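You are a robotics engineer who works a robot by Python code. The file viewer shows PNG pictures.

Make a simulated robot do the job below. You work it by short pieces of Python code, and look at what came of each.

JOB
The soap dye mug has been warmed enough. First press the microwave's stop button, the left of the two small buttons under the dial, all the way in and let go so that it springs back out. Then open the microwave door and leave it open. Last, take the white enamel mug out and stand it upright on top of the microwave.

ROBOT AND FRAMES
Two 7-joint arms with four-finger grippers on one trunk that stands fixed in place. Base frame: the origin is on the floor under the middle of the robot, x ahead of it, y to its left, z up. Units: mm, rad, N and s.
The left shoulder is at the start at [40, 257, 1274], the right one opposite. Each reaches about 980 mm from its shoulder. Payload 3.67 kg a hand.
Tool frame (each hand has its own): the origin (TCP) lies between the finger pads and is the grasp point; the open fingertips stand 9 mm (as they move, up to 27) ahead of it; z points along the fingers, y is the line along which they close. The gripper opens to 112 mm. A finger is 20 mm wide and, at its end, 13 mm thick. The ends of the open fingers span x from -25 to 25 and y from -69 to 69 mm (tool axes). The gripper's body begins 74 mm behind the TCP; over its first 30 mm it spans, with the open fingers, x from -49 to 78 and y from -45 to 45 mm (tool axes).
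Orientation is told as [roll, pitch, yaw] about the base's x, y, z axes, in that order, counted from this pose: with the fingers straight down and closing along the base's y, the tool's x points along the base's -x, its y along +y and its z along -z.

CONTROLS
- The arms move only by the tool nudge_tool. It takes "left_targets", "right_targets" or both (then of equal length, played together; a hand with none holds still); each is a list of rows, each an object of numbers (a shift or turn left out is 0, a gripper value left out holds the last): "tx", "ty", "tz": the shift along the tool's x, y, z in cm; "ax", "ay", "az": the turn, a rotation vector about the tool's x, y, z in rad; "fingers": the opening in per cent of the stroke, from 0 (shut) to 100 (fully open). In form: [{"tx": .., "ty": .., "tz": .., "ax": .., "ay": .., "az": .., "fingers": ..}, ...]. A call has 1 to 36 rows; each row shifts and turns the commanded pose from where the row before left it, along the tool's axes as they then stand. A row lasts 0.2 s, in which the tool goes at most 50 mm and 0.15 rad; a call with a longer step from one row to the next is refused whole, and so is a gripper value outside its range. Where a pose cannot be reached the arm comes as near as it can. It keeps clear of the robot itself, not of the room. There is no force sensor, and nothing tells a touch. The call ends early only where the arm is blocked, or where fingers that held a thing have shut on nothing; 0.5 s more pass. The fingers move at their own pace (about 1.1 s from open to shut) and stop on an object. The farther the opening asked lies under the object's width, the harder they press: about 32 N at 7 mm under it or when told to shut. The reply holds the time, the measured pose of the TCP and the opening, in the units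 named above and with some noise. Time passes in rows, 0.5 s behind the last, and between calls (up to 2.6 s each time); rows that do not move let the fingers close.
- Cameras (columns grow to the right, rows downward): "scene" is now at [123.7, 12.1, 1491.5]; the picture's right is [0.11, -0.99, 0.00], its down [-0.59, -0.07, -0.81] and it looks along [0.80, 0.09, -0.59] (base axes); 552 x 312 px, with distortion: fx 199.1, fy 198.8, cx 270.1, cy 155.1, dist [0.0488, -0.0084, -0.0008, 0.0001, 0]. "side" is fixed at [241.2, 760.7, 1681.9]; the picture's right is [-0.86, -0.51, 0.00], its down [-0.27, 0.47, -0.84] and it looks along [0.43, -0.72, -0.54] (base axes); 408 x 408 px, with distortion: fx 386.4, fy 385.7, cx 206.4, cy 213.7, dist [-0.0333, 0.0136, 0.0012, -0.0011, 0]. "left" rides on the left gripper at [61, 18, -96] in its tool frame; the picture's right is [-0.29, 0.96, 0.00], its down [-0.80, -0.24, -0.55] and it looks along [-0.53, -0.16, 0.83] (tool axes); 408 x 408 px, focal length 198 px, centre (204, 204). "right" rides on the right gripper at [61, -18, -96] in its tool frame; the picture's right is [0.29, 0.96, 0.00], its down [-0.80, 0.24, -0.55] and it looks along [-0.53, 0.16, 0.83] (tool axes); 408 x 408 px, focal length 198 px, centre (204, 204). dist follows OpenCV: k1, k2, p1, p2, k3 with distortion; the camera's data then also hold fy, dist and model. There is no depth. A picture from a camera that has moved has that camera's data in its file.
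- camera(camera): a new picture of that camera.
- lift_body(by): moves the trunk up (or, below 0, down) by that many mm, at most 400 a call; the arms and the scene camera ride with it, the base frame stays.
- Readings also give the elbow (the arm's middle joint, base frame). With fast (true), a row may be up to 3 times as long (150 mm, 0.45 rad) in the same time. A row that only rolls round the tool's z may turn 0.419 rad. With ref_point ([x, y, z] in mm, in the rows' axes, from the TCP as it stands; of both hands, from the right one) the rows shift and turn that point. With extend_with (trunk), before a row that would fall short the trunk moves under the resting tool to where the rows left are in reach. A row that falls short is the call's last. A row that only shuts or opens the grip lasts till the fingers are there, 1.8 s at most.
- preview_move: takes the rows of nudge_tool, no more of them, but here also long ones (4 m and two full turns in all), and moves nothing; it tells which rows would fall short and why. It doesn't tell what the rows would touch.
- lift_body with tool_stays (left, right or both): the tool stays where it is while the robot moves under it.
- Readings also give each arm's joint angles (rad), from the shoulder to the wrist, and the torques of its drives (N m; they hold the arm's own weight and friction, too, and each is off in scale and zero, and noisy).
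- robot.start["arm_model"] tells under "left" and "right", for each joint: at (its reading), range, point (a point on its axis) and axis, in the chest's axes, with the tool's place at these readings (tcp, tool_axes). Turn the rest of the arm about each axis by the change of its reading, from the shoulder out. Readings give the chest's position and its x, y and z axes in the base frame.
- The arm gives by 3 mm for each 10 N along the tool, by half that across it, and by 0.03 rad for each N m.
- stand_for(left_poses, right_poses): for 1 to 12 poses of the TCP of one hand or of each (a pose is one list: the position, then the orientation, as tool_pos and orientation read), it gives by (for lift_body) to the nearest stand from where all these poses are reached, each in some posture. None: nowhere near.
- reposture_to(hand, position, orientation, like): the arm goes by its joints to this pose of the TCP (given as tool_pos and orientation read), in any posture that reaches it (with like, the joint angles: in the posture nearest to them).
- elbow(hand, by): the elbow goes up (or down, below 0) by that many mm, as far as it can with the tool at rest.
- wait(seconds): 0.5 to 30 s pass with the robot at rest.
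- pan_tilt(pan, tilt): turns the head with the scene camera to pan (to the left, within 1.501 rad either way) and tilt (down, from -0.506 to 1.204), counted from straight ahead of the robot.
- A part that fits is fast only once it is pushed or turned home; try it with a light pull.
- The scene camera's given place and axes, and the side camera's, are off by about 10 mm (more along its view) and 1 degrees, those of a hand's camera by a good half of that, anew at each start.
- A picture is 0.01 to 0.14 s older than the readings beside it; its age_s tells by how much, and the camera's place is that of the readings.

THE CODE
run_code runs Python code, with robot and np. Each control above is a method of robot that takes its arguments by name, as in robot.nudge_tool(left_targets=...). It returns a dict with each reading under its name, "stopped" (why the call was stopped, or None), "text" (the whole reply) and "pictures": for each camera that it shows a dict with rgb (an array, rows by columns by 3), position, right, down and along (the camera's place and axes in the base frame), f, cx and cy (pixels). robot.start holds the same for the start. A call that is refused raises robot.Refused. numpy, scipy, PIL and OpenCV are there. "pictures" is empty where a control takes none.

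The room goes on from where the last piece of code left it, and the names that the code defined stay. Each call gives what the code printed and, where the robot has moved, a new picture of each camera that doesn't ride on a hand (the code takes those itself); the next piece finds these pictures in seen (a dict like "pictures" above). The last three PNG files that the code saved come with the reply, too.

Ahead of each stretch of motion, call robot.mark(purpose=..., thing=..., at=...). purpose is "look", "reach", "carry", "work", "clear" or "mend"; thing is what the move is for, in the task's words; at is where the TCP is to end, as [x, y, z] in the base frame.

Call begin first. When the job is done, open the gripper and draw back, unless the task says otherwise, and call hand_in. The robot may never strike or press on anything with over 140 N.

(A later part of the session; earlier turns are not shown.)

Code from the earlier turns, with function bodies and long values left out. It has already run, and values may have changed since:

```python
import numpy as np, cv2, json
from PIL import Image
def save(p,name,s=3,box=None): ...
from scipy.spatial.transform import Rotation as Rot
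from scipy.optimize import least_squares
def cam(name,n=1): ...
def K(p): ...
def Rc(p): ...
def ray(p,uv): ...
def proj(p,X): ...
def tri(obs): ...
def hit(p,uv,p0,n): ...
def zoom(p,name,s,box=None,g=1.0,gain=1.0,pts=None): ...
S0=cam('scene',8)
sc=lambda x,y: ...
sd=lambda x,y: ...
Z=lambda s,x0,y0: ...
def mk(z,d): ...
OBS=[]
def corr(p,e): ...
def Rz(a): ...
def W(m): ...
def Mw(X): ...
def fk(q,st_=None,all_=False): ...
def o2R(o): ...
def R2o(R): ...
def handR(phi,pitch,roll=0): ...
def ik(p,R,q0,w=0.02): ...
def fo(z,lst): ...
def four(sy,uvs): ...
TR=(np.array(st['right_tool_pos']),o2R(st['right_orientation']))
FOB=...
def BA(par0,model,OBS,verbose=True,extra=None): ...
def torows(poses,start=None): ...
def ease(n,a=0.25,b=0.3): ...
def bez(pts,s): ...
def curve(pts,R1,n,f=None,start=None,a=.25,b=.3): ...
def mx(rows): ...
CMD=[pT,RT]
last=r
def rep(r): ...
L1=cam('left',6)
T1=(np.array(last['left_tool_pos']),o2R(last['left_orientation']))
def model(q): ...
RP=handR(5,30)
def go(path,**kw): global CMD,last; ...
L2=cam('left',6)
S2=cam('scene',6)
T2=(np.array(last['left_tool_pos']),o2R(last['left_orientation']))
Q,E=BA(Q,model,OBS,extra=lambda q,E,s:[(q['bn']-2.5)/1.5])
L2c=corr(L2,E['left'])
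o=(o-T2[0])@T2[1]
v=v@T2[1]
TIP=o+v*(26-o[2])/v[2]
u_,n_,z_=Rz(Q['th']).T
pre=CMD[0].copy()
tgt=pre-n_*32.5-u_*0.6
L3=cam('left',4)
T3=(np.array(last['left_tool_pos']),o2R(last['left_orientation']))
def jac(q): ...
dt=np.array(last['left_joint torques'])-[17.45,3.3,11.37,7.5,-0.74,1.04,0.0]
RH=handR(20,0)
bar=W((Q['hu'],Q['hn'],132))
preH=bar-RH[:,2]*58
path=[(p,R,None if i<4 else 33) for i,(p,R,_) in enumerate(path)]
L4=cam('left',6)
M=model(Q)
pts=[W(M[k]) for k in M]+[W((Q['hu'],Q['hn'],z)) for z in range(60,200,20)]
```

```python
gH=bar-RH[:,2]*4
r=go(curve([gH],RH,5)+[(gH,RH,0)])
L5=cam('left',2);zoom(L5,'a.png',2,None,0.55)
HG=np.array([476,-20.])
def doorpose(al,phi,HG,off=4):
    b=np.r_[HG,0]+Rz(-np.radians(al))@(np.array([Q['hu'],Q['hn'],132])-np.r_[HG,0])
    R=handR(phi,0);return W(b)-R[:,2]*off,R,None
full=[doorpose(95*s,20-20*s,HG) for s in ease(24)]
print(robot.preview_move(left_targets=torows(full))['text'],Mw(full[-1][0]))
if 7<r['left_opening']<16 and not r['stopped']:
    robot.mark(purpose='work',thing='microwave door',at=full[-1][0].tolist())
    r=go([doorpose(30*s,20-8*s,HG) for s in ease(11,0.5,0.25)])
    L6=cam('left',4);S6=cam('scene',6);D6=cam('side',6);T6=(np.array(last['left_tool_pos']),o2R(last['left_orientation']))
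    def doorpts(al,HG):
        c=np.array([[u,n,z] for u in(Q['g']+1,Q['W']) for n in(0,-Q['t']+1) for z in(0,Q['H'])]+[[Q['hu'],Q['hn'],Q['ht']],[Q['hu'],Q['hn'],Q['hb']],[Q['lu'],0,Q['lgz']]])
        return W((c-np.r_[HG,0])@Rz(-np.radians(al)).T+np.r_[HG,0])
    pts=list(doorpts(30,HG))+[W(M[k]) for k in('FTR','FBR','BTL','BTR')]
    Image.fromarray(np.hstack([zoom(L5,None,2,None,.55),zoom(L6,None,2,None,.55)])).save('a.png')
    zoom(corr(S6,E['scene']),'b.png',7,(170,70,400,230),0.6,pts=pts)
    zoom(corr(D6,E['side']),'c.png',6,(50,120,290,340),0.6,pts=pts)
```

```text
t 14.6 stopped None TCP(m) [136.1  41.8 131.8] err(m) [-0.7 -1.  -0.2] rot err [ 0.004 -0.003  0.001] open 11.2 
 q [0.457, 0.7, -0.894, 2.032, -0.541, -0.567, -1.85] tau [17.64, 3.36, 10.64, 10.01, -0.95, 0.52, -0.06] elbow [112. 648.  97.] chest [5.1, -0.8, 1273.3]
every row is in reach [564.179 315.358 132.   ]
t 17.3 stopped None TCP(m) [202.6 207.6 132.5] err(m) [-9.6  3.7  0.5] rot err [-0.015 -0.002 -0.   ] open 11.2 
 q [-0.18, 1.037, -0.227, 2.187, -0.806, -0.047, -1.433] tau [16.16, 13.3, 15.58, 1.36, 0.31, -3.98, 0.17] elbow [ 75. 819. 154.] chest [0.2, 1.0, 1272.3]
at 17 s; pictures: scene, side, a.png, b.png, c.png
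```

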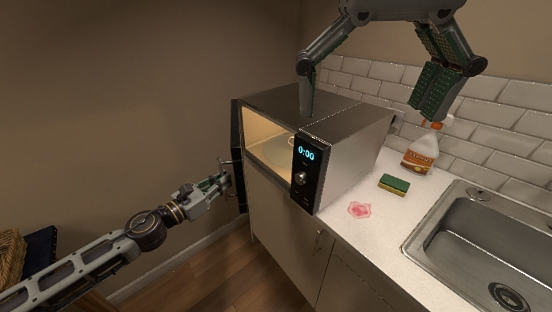

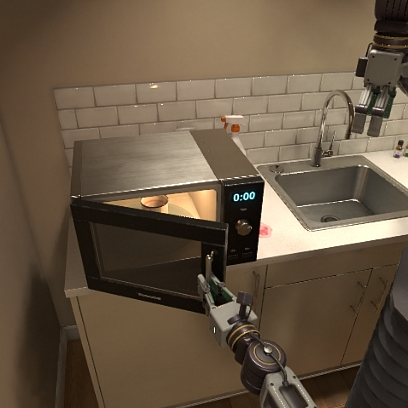

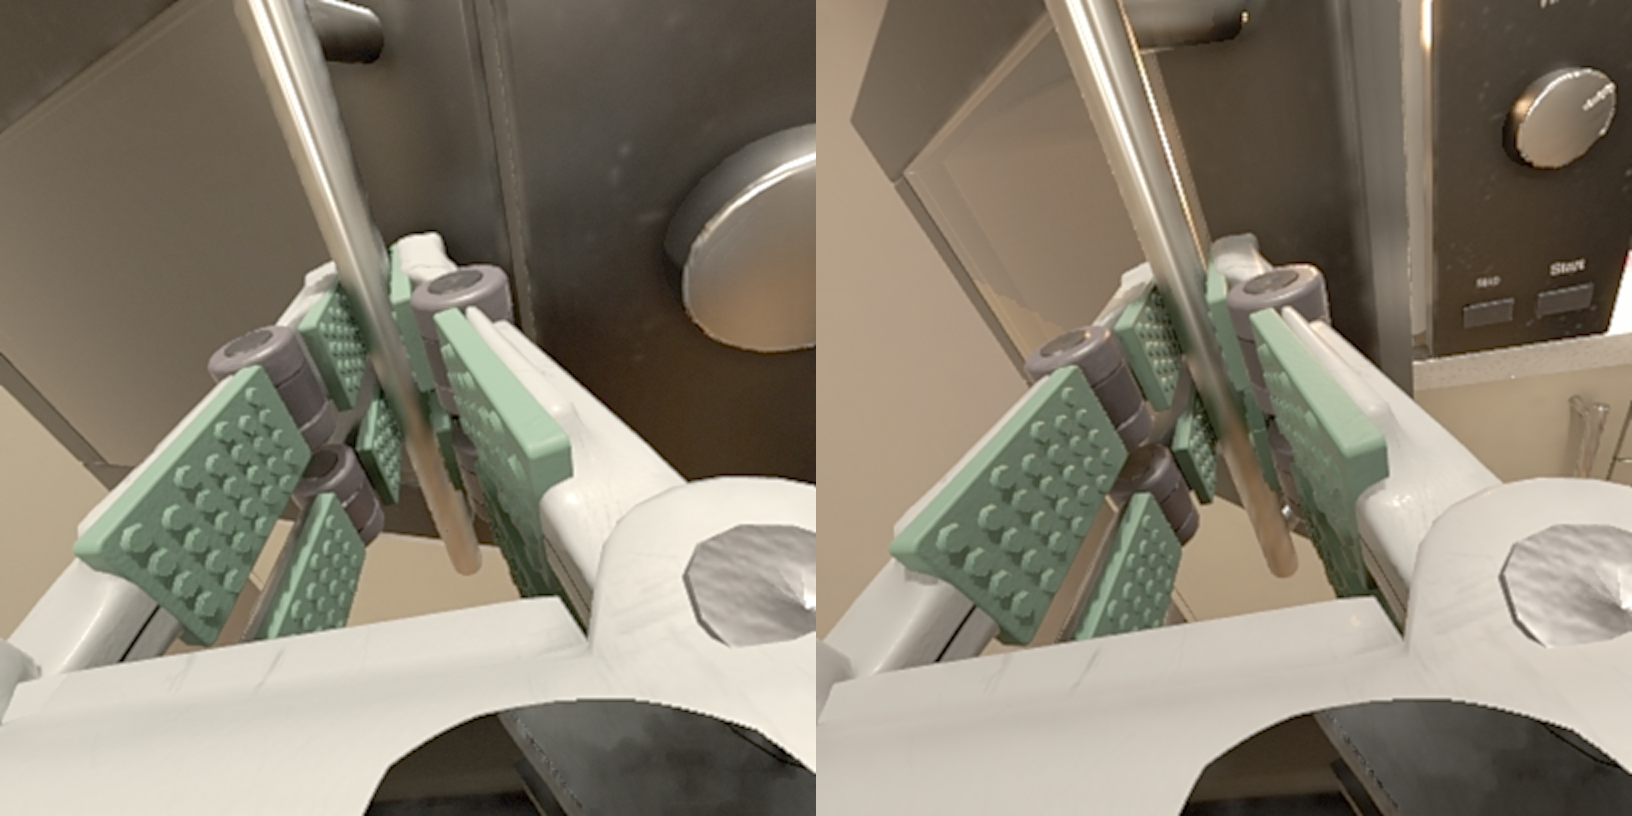

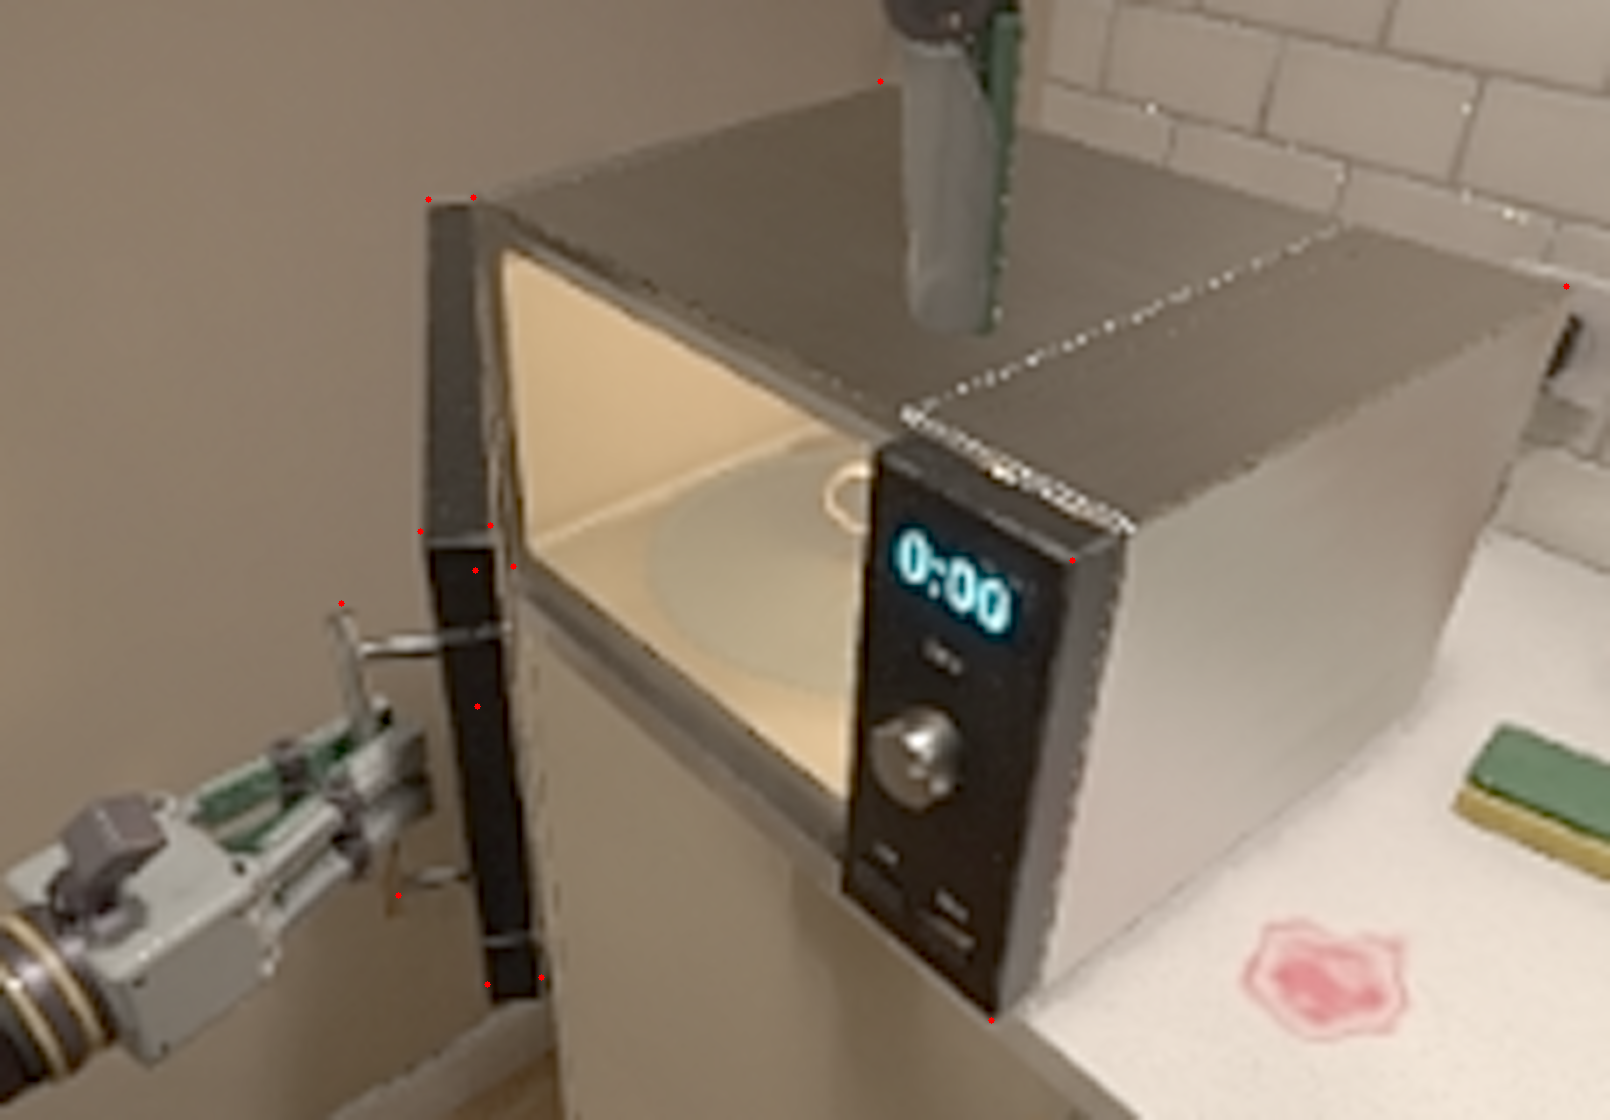

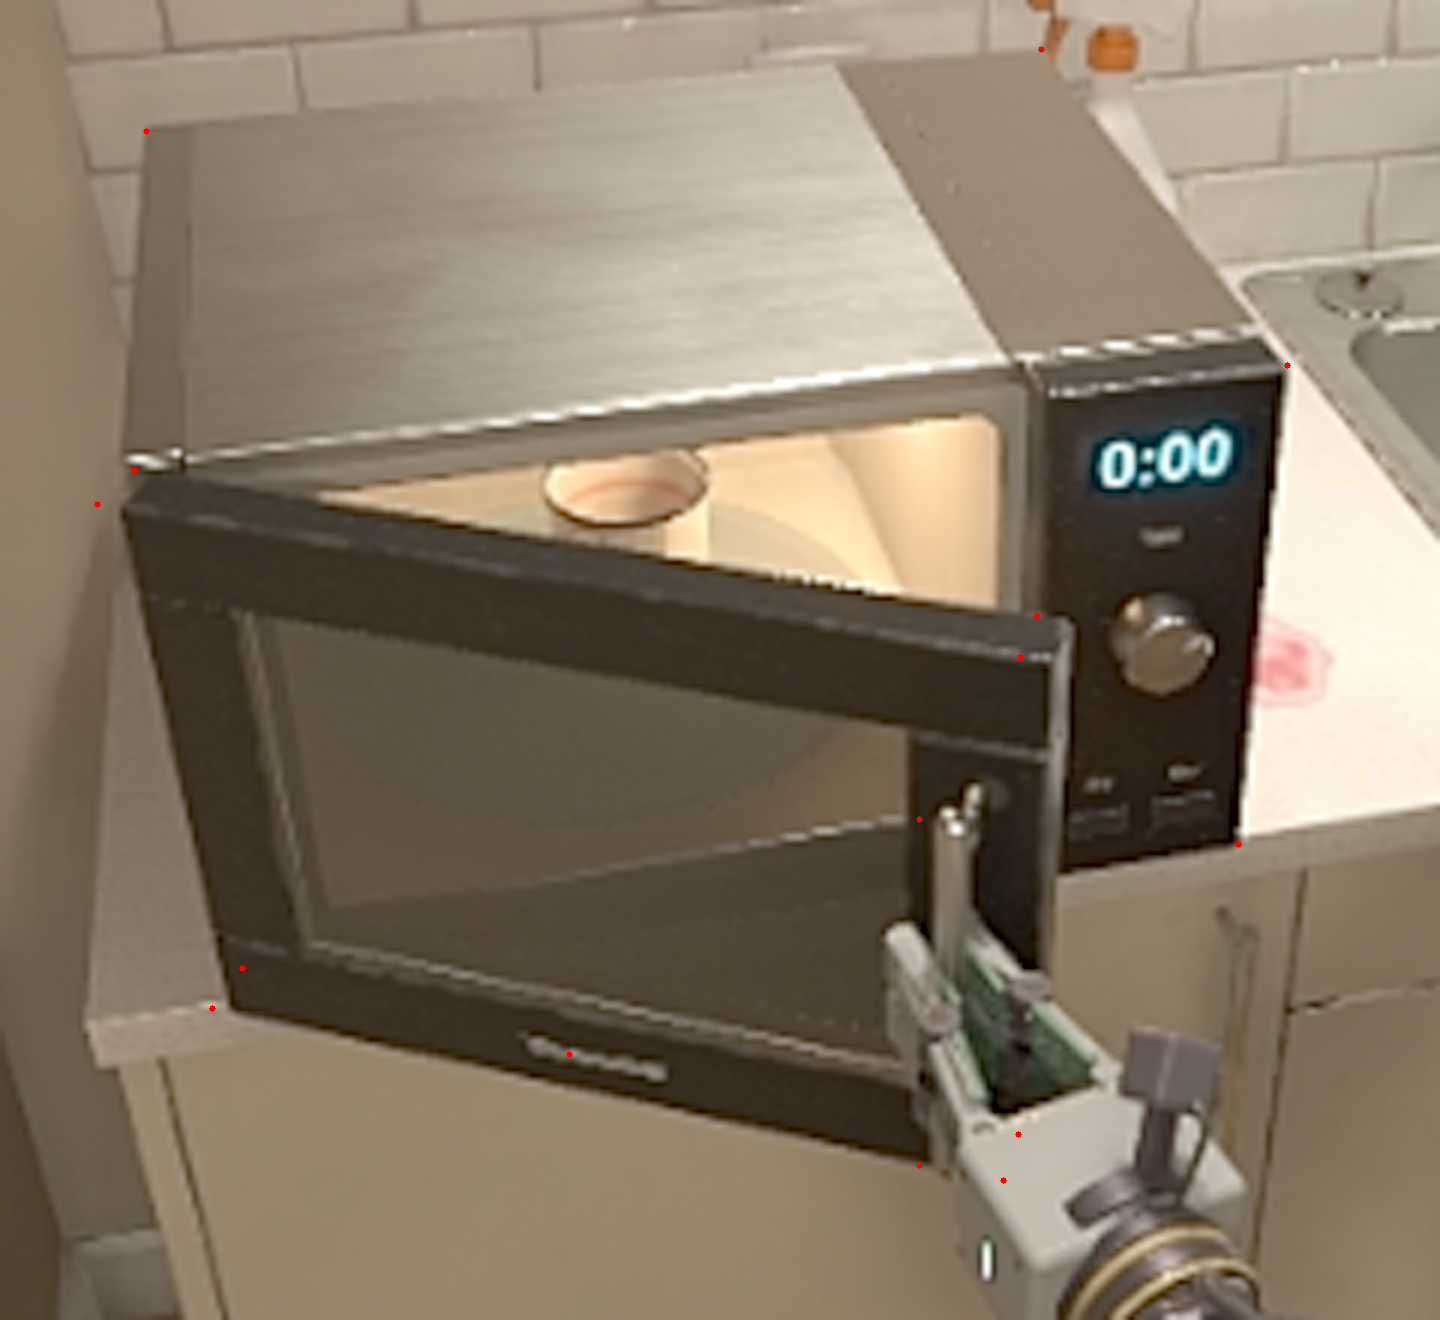

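```python
HG=np.array([479,-2.])
path=[doorpose(30+58*s,12-17*s,HG,off=5) for s in ease(14,0.2,0.35)]
rows=torows(path);print(mx(rows),Mw(path[0][0]),Mw(path[-1][0]))
pv=robot.preview_move(left_targets=rows)['text'];print(pv)
if pv.startswith('every row'):
    robot.mark(purpose='work',thing='microwave door',at=path[-1][0].tolist())
    r=go(path)
    L7=cam('left',4);S7=cam('scene',6);D7=cam('side',8);T7=(np.array(last['left_tool_pos']),o2R(last['left_orientation']))
    pts=list(doorpts(88,HG))+[W(M[k]) for k in('FTR','FBR','BTL','BTR')]
    zoom(L7,'a.png',3,None,.7)
    zoom(corr(S7,E['scene']),'b.png',5,(70,70,400,260),0.7,pts=pts)
    zoom(corr(D7,E['side']),'c.png',5,(20,120,290,400),0.8,pts=pts)
```

```text
(np.float64(34.33292818784488), np.float64(0.029208624146886533)) [207.048 213.618 132.   ] [508.481 344.986 132.   ]
every row is in reach
t 20.5 stopped None TCP(m) [510.9 348.9 132.2] err(m) [2.4 3.9 0.2] rot err [-0.004  0.001  0.   ] open 10.6 
 q [0.478, 0.911, -0.147, 0.97, -0.696, 1.253, -1.593] tau [19.96, 14.67, 7.83, 9.93, 1.59, -0.49, -0.08] elbow [149. 706. 163.] chest [4.7, 3.8, 1274.2]
at 20 s; pictures: scene, side, a.png, b.png, c.png
```

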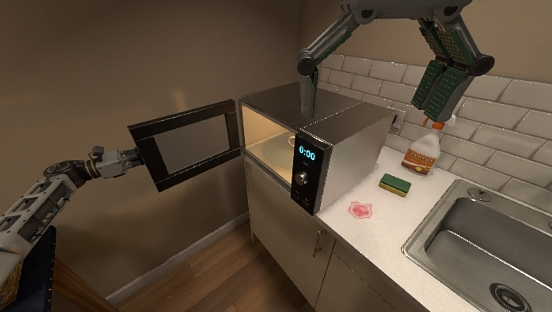

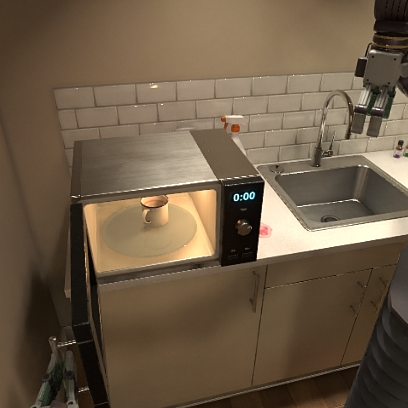

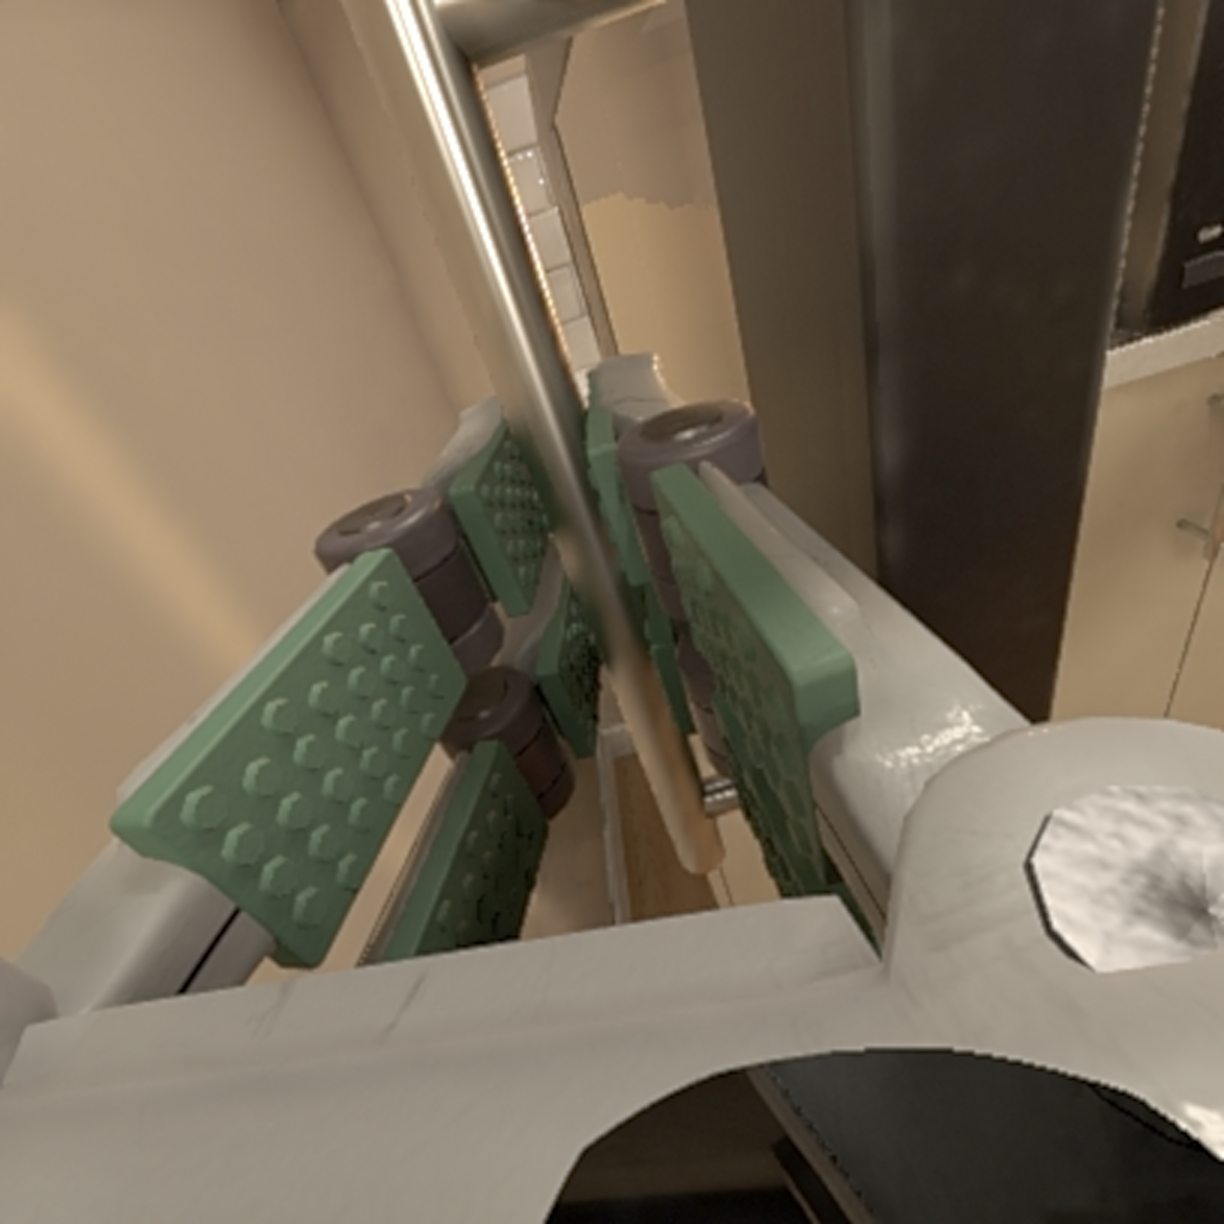

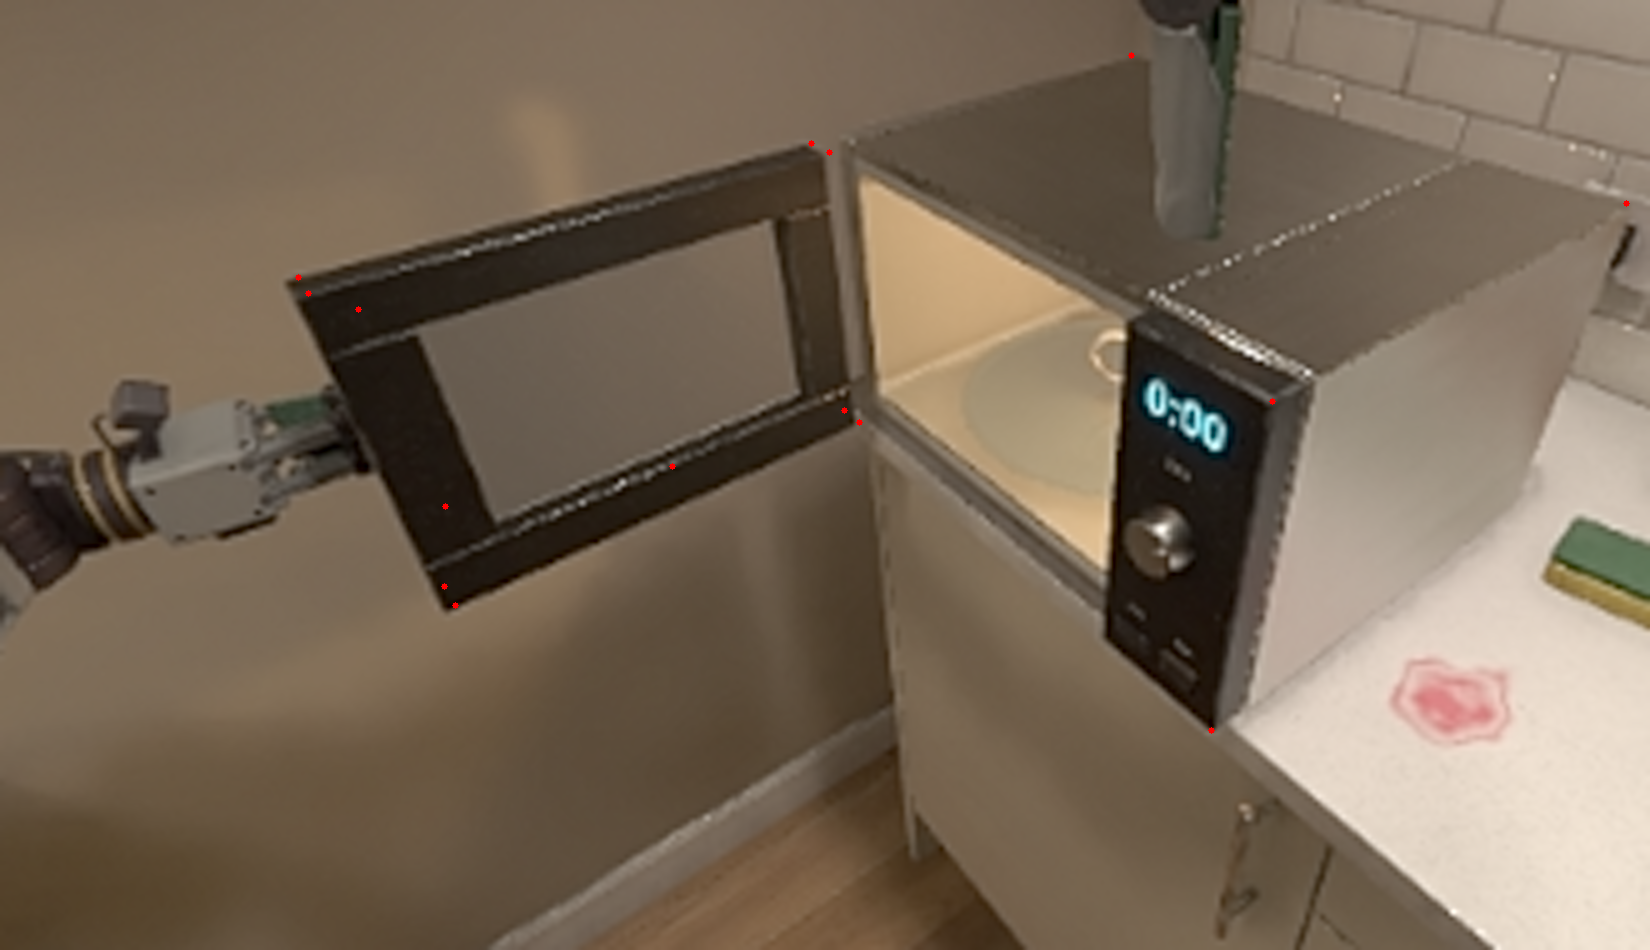

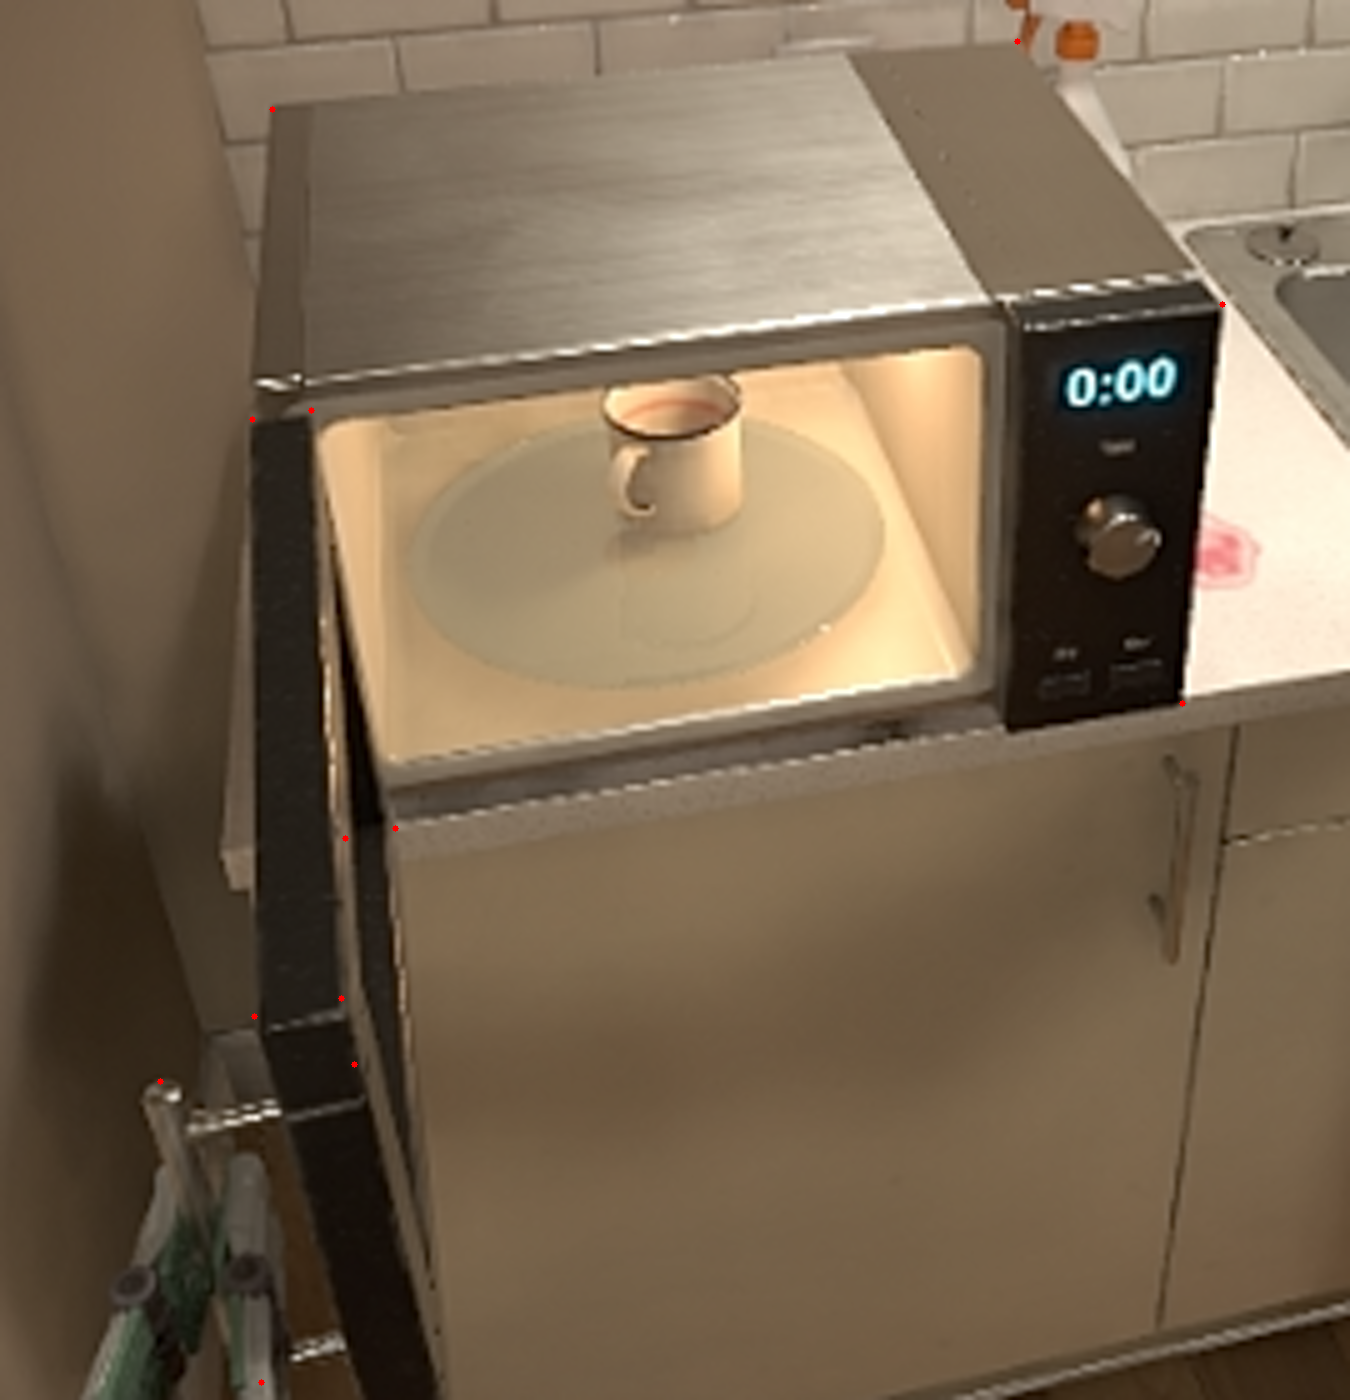

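```python
zoom(D7,'a.png',20,(128,185,183,240),1.2)
zoom(S7,'b.png',24,(275,122,315,162),1.2)
Dc=corr(D7,E['side']);Sc=corr(S7,E['scene'])
z5=Z(5,20,120)
for nm,uv in dict(TL=(315,425),TR=(982,343),BR=(978,675),BL=(388,768)).items(): print(nm,Mw(hit(Dc,z5(*uv),W([0,-Q['t'],0]),n_)))
z5s=Z(5,70,70)
for nm,uv in dict(TL=(860,175),BL=(880,392),B=(1105,570),T=(1128,320)).items(): print(nm,Mw(hit(Sc,z5s(*uv),W([0,-Q['t'],0]),n_)))
for zz in (25,30,35,40):
    a=np.array([Mw(hit(Dc,z5(*uv),W([0,0,zz]),z_))[:2] for uv in [(410,560),(885,535),(630,688),(480,660),(790,652),(470,462),(840,455),(560,425)]])
    b=np.array([Mw(hit(Sc,z5s(*uv),W([0,0,zz]),z_))[:2] for uv in [(963,400),(1000,345),(1070,320),(1000,460),(1100,495)]])
    s=least_squares(lambda x:np.linalg.norm(a-x[:2],axis=1)-x[2],[290,-190,140]);print(zz,s.x,s.fun.round(1),(np.linalg.norm(b-s.x[:2],axis=1)-s.x[2]).round(1))
```

```text
TL [456.454 -27.638 247.626]
TR [120.888 -27.638 247.212]
BR [118.617 -27.638  23.516]
BL [454.393 -27.638  24.731]
TL [448.272 -27.638 245.989]
BL [449.452 -27.638  28.635]
B [135.629 -27.638  29.478]
T [132.001 -27.638 248.638]
25 [ 286.785 -213.761  153.171] [-3.2 -1.   0.3  0.1  1.7  3.  -0.8 -0.1] [13.9 14.4 11.4  7.  -5.3]
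30 [ 287.342 -206.653  152.109] [-3.1 -1.   0.3  0.1  1.6  3.  -0.8 -0.1] [ 8.6  8.1  6.2  4.7 -3.9]
35 [ 287.898 -199.545  151.048] [-3.1 -1.   0.3  0.1  1.6  3.  -0.8 -0.1] [ 3.5  1.9  1.1  2.6 -2.3]
40 [ 288.455 -192.437  149.987] [-3.1 -1.   0.3  0.1  1.6  2.9 -0.7 -0.1] [-1.6 -4.4 -3.9  0.6 -0.4]
at 20 s; pictures: a.png, b.png
```

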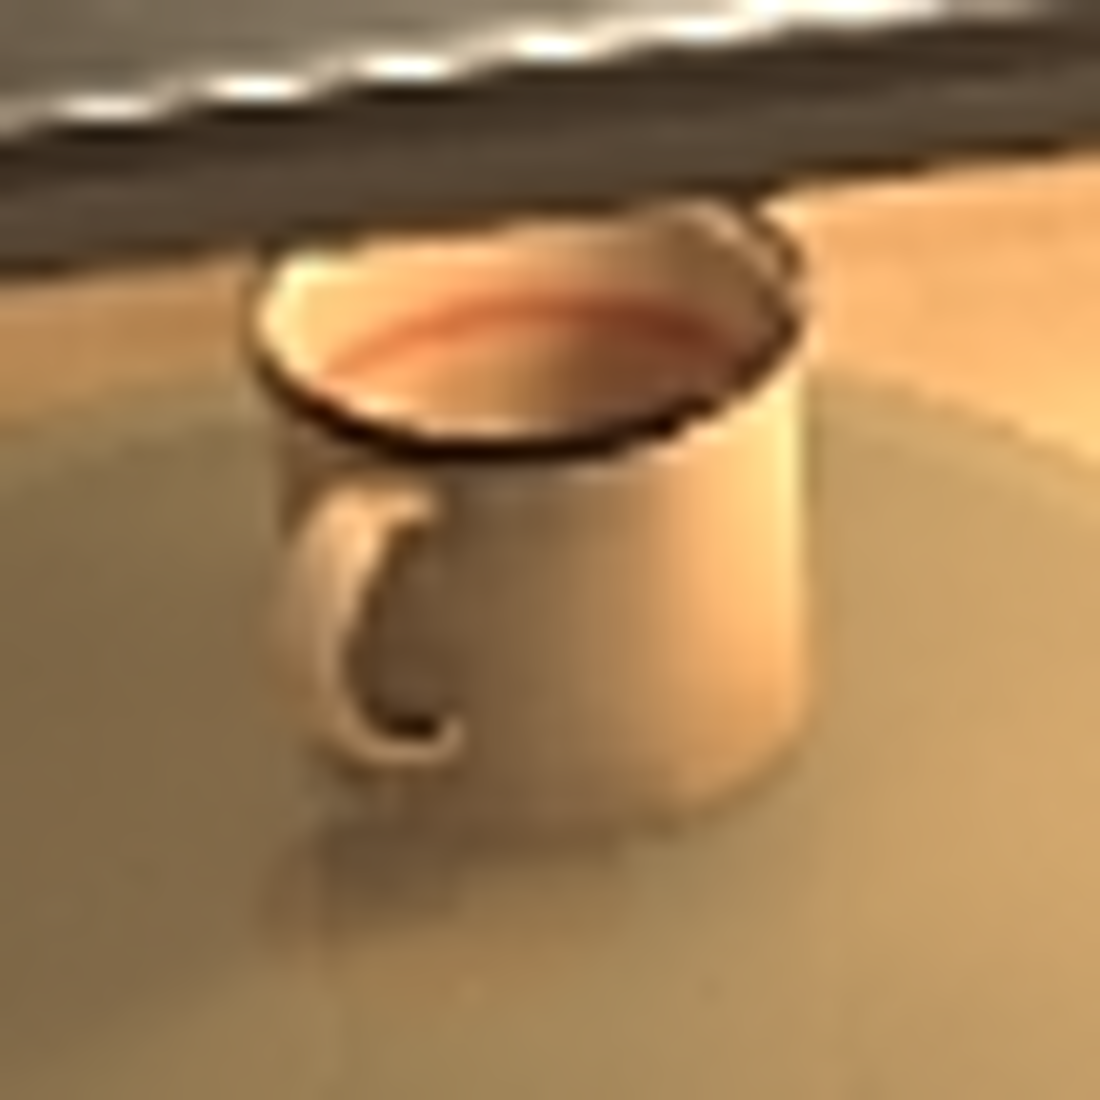

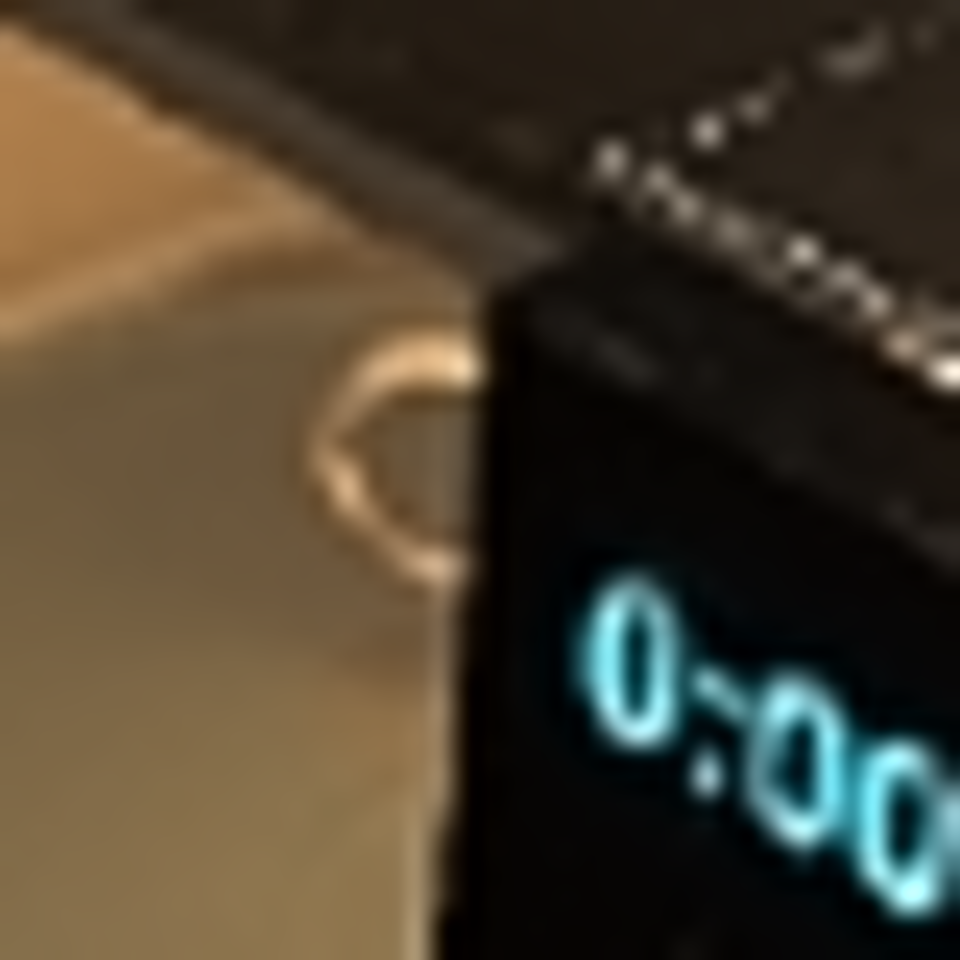

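```python
z20=Z(20,128,185);z24=Z(24,275,122)
rim=[(252,320),(285,390),(370,437),(490,452),(620,437),(720,395),(790,325),(795,265),(750,205),(275,255)]
base=[(540,832),(660,820),(750,780),(800,725)]
def rs(x):
    c=x[:2];r=[]
    r+=[np.linalg.norm(Mw(hit(Dc,z20(*uv),W([0,0,x[3]]),z_))[:2]-c)-x[2] for uv in rim]
    r+=[np.linalg.norm(Mw(hit(Dc,z20(*uv),W([0,0,38]),z_))[:2]-c)-(x[2]-1.5) for uv in base]
    return r
s=least_squares(rs,[262,-230,40,118]);print(s.x,np.round(s.fun,1));MUG=s.x
for a,b in [((385,490),(470,362)),((310,620),(322,452)),((410,750),(445,568))]:
    X,e=tri([(Dc,z20(*a)),(Sc,z24(*b))]);m=Mw(X);d=m[:2]-MUG[:2];print(m,e,np.linalg.norm(d),np.degrees(np.arctan2(d[0],d[1])))
for uv in [(805,500),(805,650),(283,470)]:
    o,v=ray(Dc,z20(*uv));o=Mw(o);v=v@Rz(Q['th']);d=MUG[:2]-o[:2];print('tangent',(v[0]*d[1]-v[1]*d[0])/np.linalg.norm(v[:2]))
# gripper geometry from the scene camera's view of the right hand
S0c=corr(S0,E['scene']);z8=Z(8,290,0)
for nm,uv,x in [('knuckleL',(112,535),27),('knuckleR',(1510,535),27),('pivotL',(595,118),32),('pivotR',(1255,98),32),('padTopL',(470,290),25),('padBotL',(195,525),25),('distalTopL',(207,580),25),('palm',(800,160),25),('palm',(800,160),0),('palm',(800,160),-25),('knout',(50,535),27)]:
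    print(nm,(hit(S0c,z8(*uv),TR[0]+TR[1]@[x,0,0],TR[1][:,0])-TR[0])@TR[1])
```

```text
[ 263.391 -232.603   43.459  111.384] [-0.8 -0.2  0.8  0.5  0.3 -0.6 -0.9 -0.5  1.   0.3 -1.1  0.7  0.8 -0.2]
[ 290.927 -190.891  104.966] [1.4, 1.4] 49.98083209452315 33.43058974001348
[ 304.6   -168.912   92.334] [5.9, 5.9] 75.85937850433095 32.903353330579364
[ 291.124 -188.261   59.241] [0.6, 0.6] 52.300357660098 32.02289256439829
tangent 41.84551912332189
tangent 40.447794860960826
tangent -40.18951839747962
knuckleL [ 27.     69.155 -42.427]
knuckleR [ 27.    -67.21  -42.389]
pivotL [ 32.     29.324 -78.654]
pivotR [ 32.    -24.74  -78.468]
padTopL [ 25.     35.753 -64.914]
padBotL [ 25.     60.078 -43.121]
distalTopL [ 25.     58.016 -37.429]
palm [ 25.      8.229 -74.829]
palm [ -0.     -0.499 -73.781]
palm [-25.     -9.226 -72.733]
knout [ 27.     75.984 -42.347]
at 20 s; pictures: none, as the robot has not moved
```

```python
RG=handR(-4,13)
hdir=RG[:,2].copy();hdir[2]=0;hdir/=np.linalg.norm(hdir)
gM=W((MUG[0],MUG[1],81))-hdir*9
print(robot.stand_for(left_poses=[list(map(float,np.r_[gM,R2o(RG)]))])['text'])
p0,R0_=CMD
back=p0-R0_[:,2]*62
robot.mark(purpose='clear',thing='microwave door handle',at=back.tolist())
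look=gM-hdir*245+z_*22
path=[(p0,R0_,25)]+[(p0+(back-p0)*s,R0_,None) for s in (0.12,0.38,0.68,1.0)]
c=curve([W((516,480,132)),W((300,530,130)),W((290,380,120)),look],RG,19,start=(back,R0_),a=0.08,b=0.25)
# even spacing along the curve
ss=np.linspace(0,1,400);cp=[back,W((516,480,132)),W((300,530,130)),W((290,380,120)),look]
def spl(cp,R0,R1,n,a,b):
    pp=np.array([bez(cp,s) for s in ss]);L=np.r_[0,np.cumsum(np.linalg.norm(np.diff(pp,axis=0),axis=1))];rv=Rot.from_matrix(R0.T@R1).as_rotvec()
    return [(bez(cp,np.interp(e*L[-1],L,ss)),R0@Rot.from_rotvec(rv*e).as_matrix(),None) for e in ease(n,a,b)]
c=spl(cp,R0_,RG,19,0.05,0.25)
c=[(p,R,100 if Mw(p)[0]<325 else None) for p,R,_ in c]
for p,R,f in path+c: print(Mw(p).round(),f)
rows=torows(path+c);print(mx(rows));pv=robot.preview_move(left_targets=rows)['text'];print(pv)
```

```text
by: None
[508. 345. 132.] 25
[509. 352. 132.] None
[511. 368. 132.] None
[512. 387. 132.] None
[514. 407. 132.] None
[509. 426. 132.] None
[481. 452. 131.] None
[444. 464. 130.] None
[406. 462. 129.] None
[371. 447. 127.] None
[344. 419. 125.] None
[325. 386. 122.] None
[312. 350. 120.] 100
[303. 313. 118.] 100
[296. 275. 116.] 100
[292. 237. 114.] 100
[288. 199. 112.] 100
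[286. 160. 110.] 100
[284. 122. 108.] 100
[283.  85. 106.] 100
[282.  57. 105.] 100
[282.  37. 104.] 100
[281.  25. 103.] 100
[281.  21. 103.] 100
(np.float64(38.486064343625785), np.float64(0.014083531488868227))
every row is in reach
at 20 s; pictures: scene, side
```

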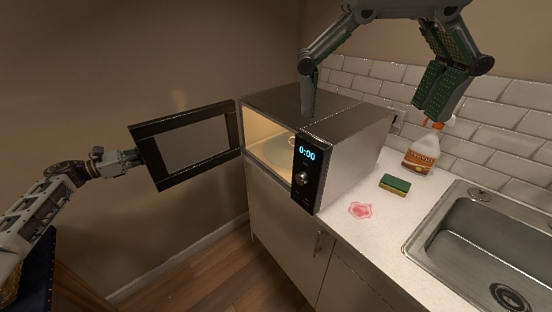

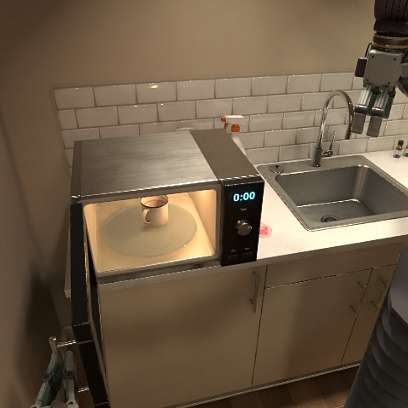

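```python
def gpose(phi,pitch,off=9,z=81):
    R=handR(phi,pitch);h=R[:,2].copy();h[2]=0;h/=np.linalg.norm(h)
    return W((MUG[0],MUG[1],z))-h*off,R,h
for q4 in (0.035,0.1,0.2,0.3,0.4,0.5,0.6,0.7):
    J=fk([1,0.2,-1,q4,0,0,0],all_=True)[2];print(q4,np.linalg.norm(J[5]-J[1]))
sh=J[1]
for phi in (-4,-2,0,2,4,6,10,15):
    for pitch in (13,):
        p,R,h=gpose(phi,pitch);w=p-R[:,2]*221.5
        print(phi,pitch,'horiz',np.linalg.norm((w-sh)[:2]).round(1),'dz',(w-sh)[2].round(),robot.stand_for(left_poses=[list(map(float,np.r_[p,R2o(R)]))])['text'],'|',robot.preview_move(left_targets=torows([(look,R),(p,R)]))['text'])
        print('   ',ik(p+z_*190,R,np.array([1.3,0.1,-1.1,0.6,-1,0.3,-1.1]),w=0.003))
```

```text
0.035 752.024685784952
0.1 753.3070684909854
0.2 753.7324405318269
0.3 752.2814423282189
0.4 748.9577456554454
0.5 743.7697615275546
0.6 736.7306220017044
0.7 727.858151976108
-4 13 horiz 739.8 dz -214.0 by: None | left hand would fall short: row 2 (row 2: the arm is stretched; short by 18.0 mm and 0.0 rad; the last pose is in reach with the trunk moved by -100.0 mm; with extend_with the robot looks for a place from which the rows are in reach)
    (array([ 1.423,  0.086, -1.175,  0.555, -1.022,  0.517, -0.986]), np.float64(0.00015835422348747368))
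-2 13 horiz 735.1 dz -214.0 by: None | left hand would fall short: row 2 (row 2: the arm is stretched; short by 12.0 mm and 0.0 rad; the last pose is in reach with the trunk moved by -50.0 mm; with extend_with the robot looks for a place from which the rows are in reach)
    (array([ 1.428,  0.114, -1.231,  0.616, -1.052,  0.455, -0.894]), np.float64(0.0003488341030682416))
0 13 horiz 730.6 dz -214.0 by: None | left hand would fall short: row 2 (row 2: the arm is stretched; short by 6.0 mm and 0.0 rad; the last pose is in reach with the trunk moved by -50.0 mm; with extend_with the robot looks for a place from which the rows are in reach)
    (array([ 1.441,  0.138, -1.297,  0.667, -1.081,  0.394, -0.794]), np.float64(0.0006653672168411551))
2 13 horiz 726.5 dz -214.0 by: None | every row is in reach
    (array([ 1.465,  0.158, -1.379,  0.71 , -1.107,  0.332, -0.685]), np.float64(0.0010647576798878157))
4 13 horiz 722.7 dz -214.0 by: None | every row is in reach
    (array([ 1.505,  0.174, -1.49 ,  0.747, -1.117,  0.266, -0.565]), np.float64(0.0016170898651892266))
6 13 horiz 719.1 dz -214.0 by: None | every row is in reach
    (array([ 1.579,  0.181, -1.673,  0.779, -1.04 ,  0.18 , -0.466]), np.float64(0.00234096351989499))
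10 13 horiz 713.0 dz -214.0 by: -200.0 | every row is in reach
    (array([ 1.345,  0.148, -1.128,  0.831, -2.001,  0.365, -0.014]), np.float64(0.003430649106020561))
15 13 horiz 707.3 dz -214.0 by: -200.0 | every row is in reach
    (array([ 1.218,  0.067, -0.842,  0.877, -2.434,  0.48 ,  0.122]), np.float64(0.002884483634217296))
at 20 s; pictures: scene, side
```

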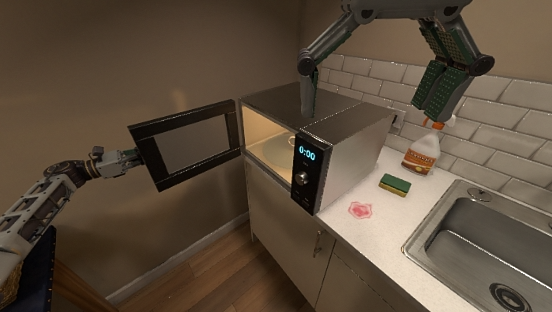

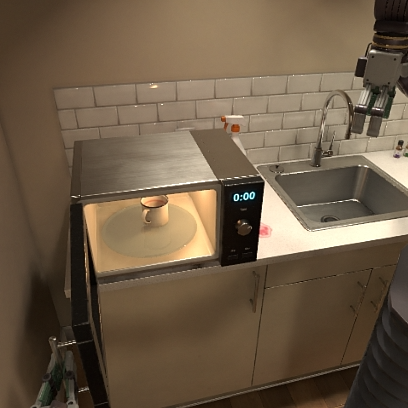

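```python
fb=Mw(hit(Dc,(317,165),W([0,0,-8]),z_));print('faucet base',fb,'spout',Mw(hit(Dc,(354,125),W(fb),u_)),'top',Mw(hit(Dc,(338,92),W(fb),u_)),'right elbow',Mw(last['right_elbow']))
r=go(path)
robot.mark(purpose='reach',thing='white enamel mug',at=gM.tolist())
if not r['stopped']:
    r=go(c)
    L8=cam('left',6);D8=cam('side',4);T8=(np.array(last['left_tool_pos']),o2R(last['left_orientation']))
    def mugpts(MUG,z0=38):
        return [W((MUG[0]+(MUG[2]-d)*np.cos(a),MUG[1]+(MUG[2]-d)*np.sin(a),z)) for a in np.arange(12)*np.pi/6 for z,d in((z0,2),(MUG[3],0))]
    zoom(corr(L8,E['left']),'a.png',3,None,1.0,pts=mugpts(MUG))
    zoom(corr(D8,E['side']),'c.png',4,(20,120,290,400),0.8,pts=doorpts(88,HG))
```

```text
faucet base [-494.21  -553.867   -8.   ] spout [-494.21  -357.609  248.666] top [-494.21  -498.05   329.841] right elbow [-428.779  -56.538  510.04 ]
t 22.9 stopped None TCP(m) [513.6 406.2 132.1] err(m) [-0.3 -0.6  0.1] rot err [-0.006  0.004 -0.002] open 27.3 
 q [0.387, 0.976, -0.077, 0.956, -0.641, 1.332, -1.616] tau [16.61, 20.53, 9.61, 7.46, 1.65, 0.01, 0.0] elbow [144. 733. 173.] chest [5.9, 1.8, 1271.9]
t 28.1 stopped None TCP(m) [280.7  20.4 102. ] err(m) [-0.5 -0.4 -1. ] rot err [0.    0.004 0.001] open 112.1 
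 q [0.579, 0.597, -0.546, 1.503, -1.524, 0.592, -0.86] tau [23.59, 5.91, 10.18, 8.89, 0.78, -0.95, -0.09] elbow [127. 602. 108.] chest [6.2, 1.4, 1272.8]
at 28 s; pictures: scene, side, a.png, c.png
```

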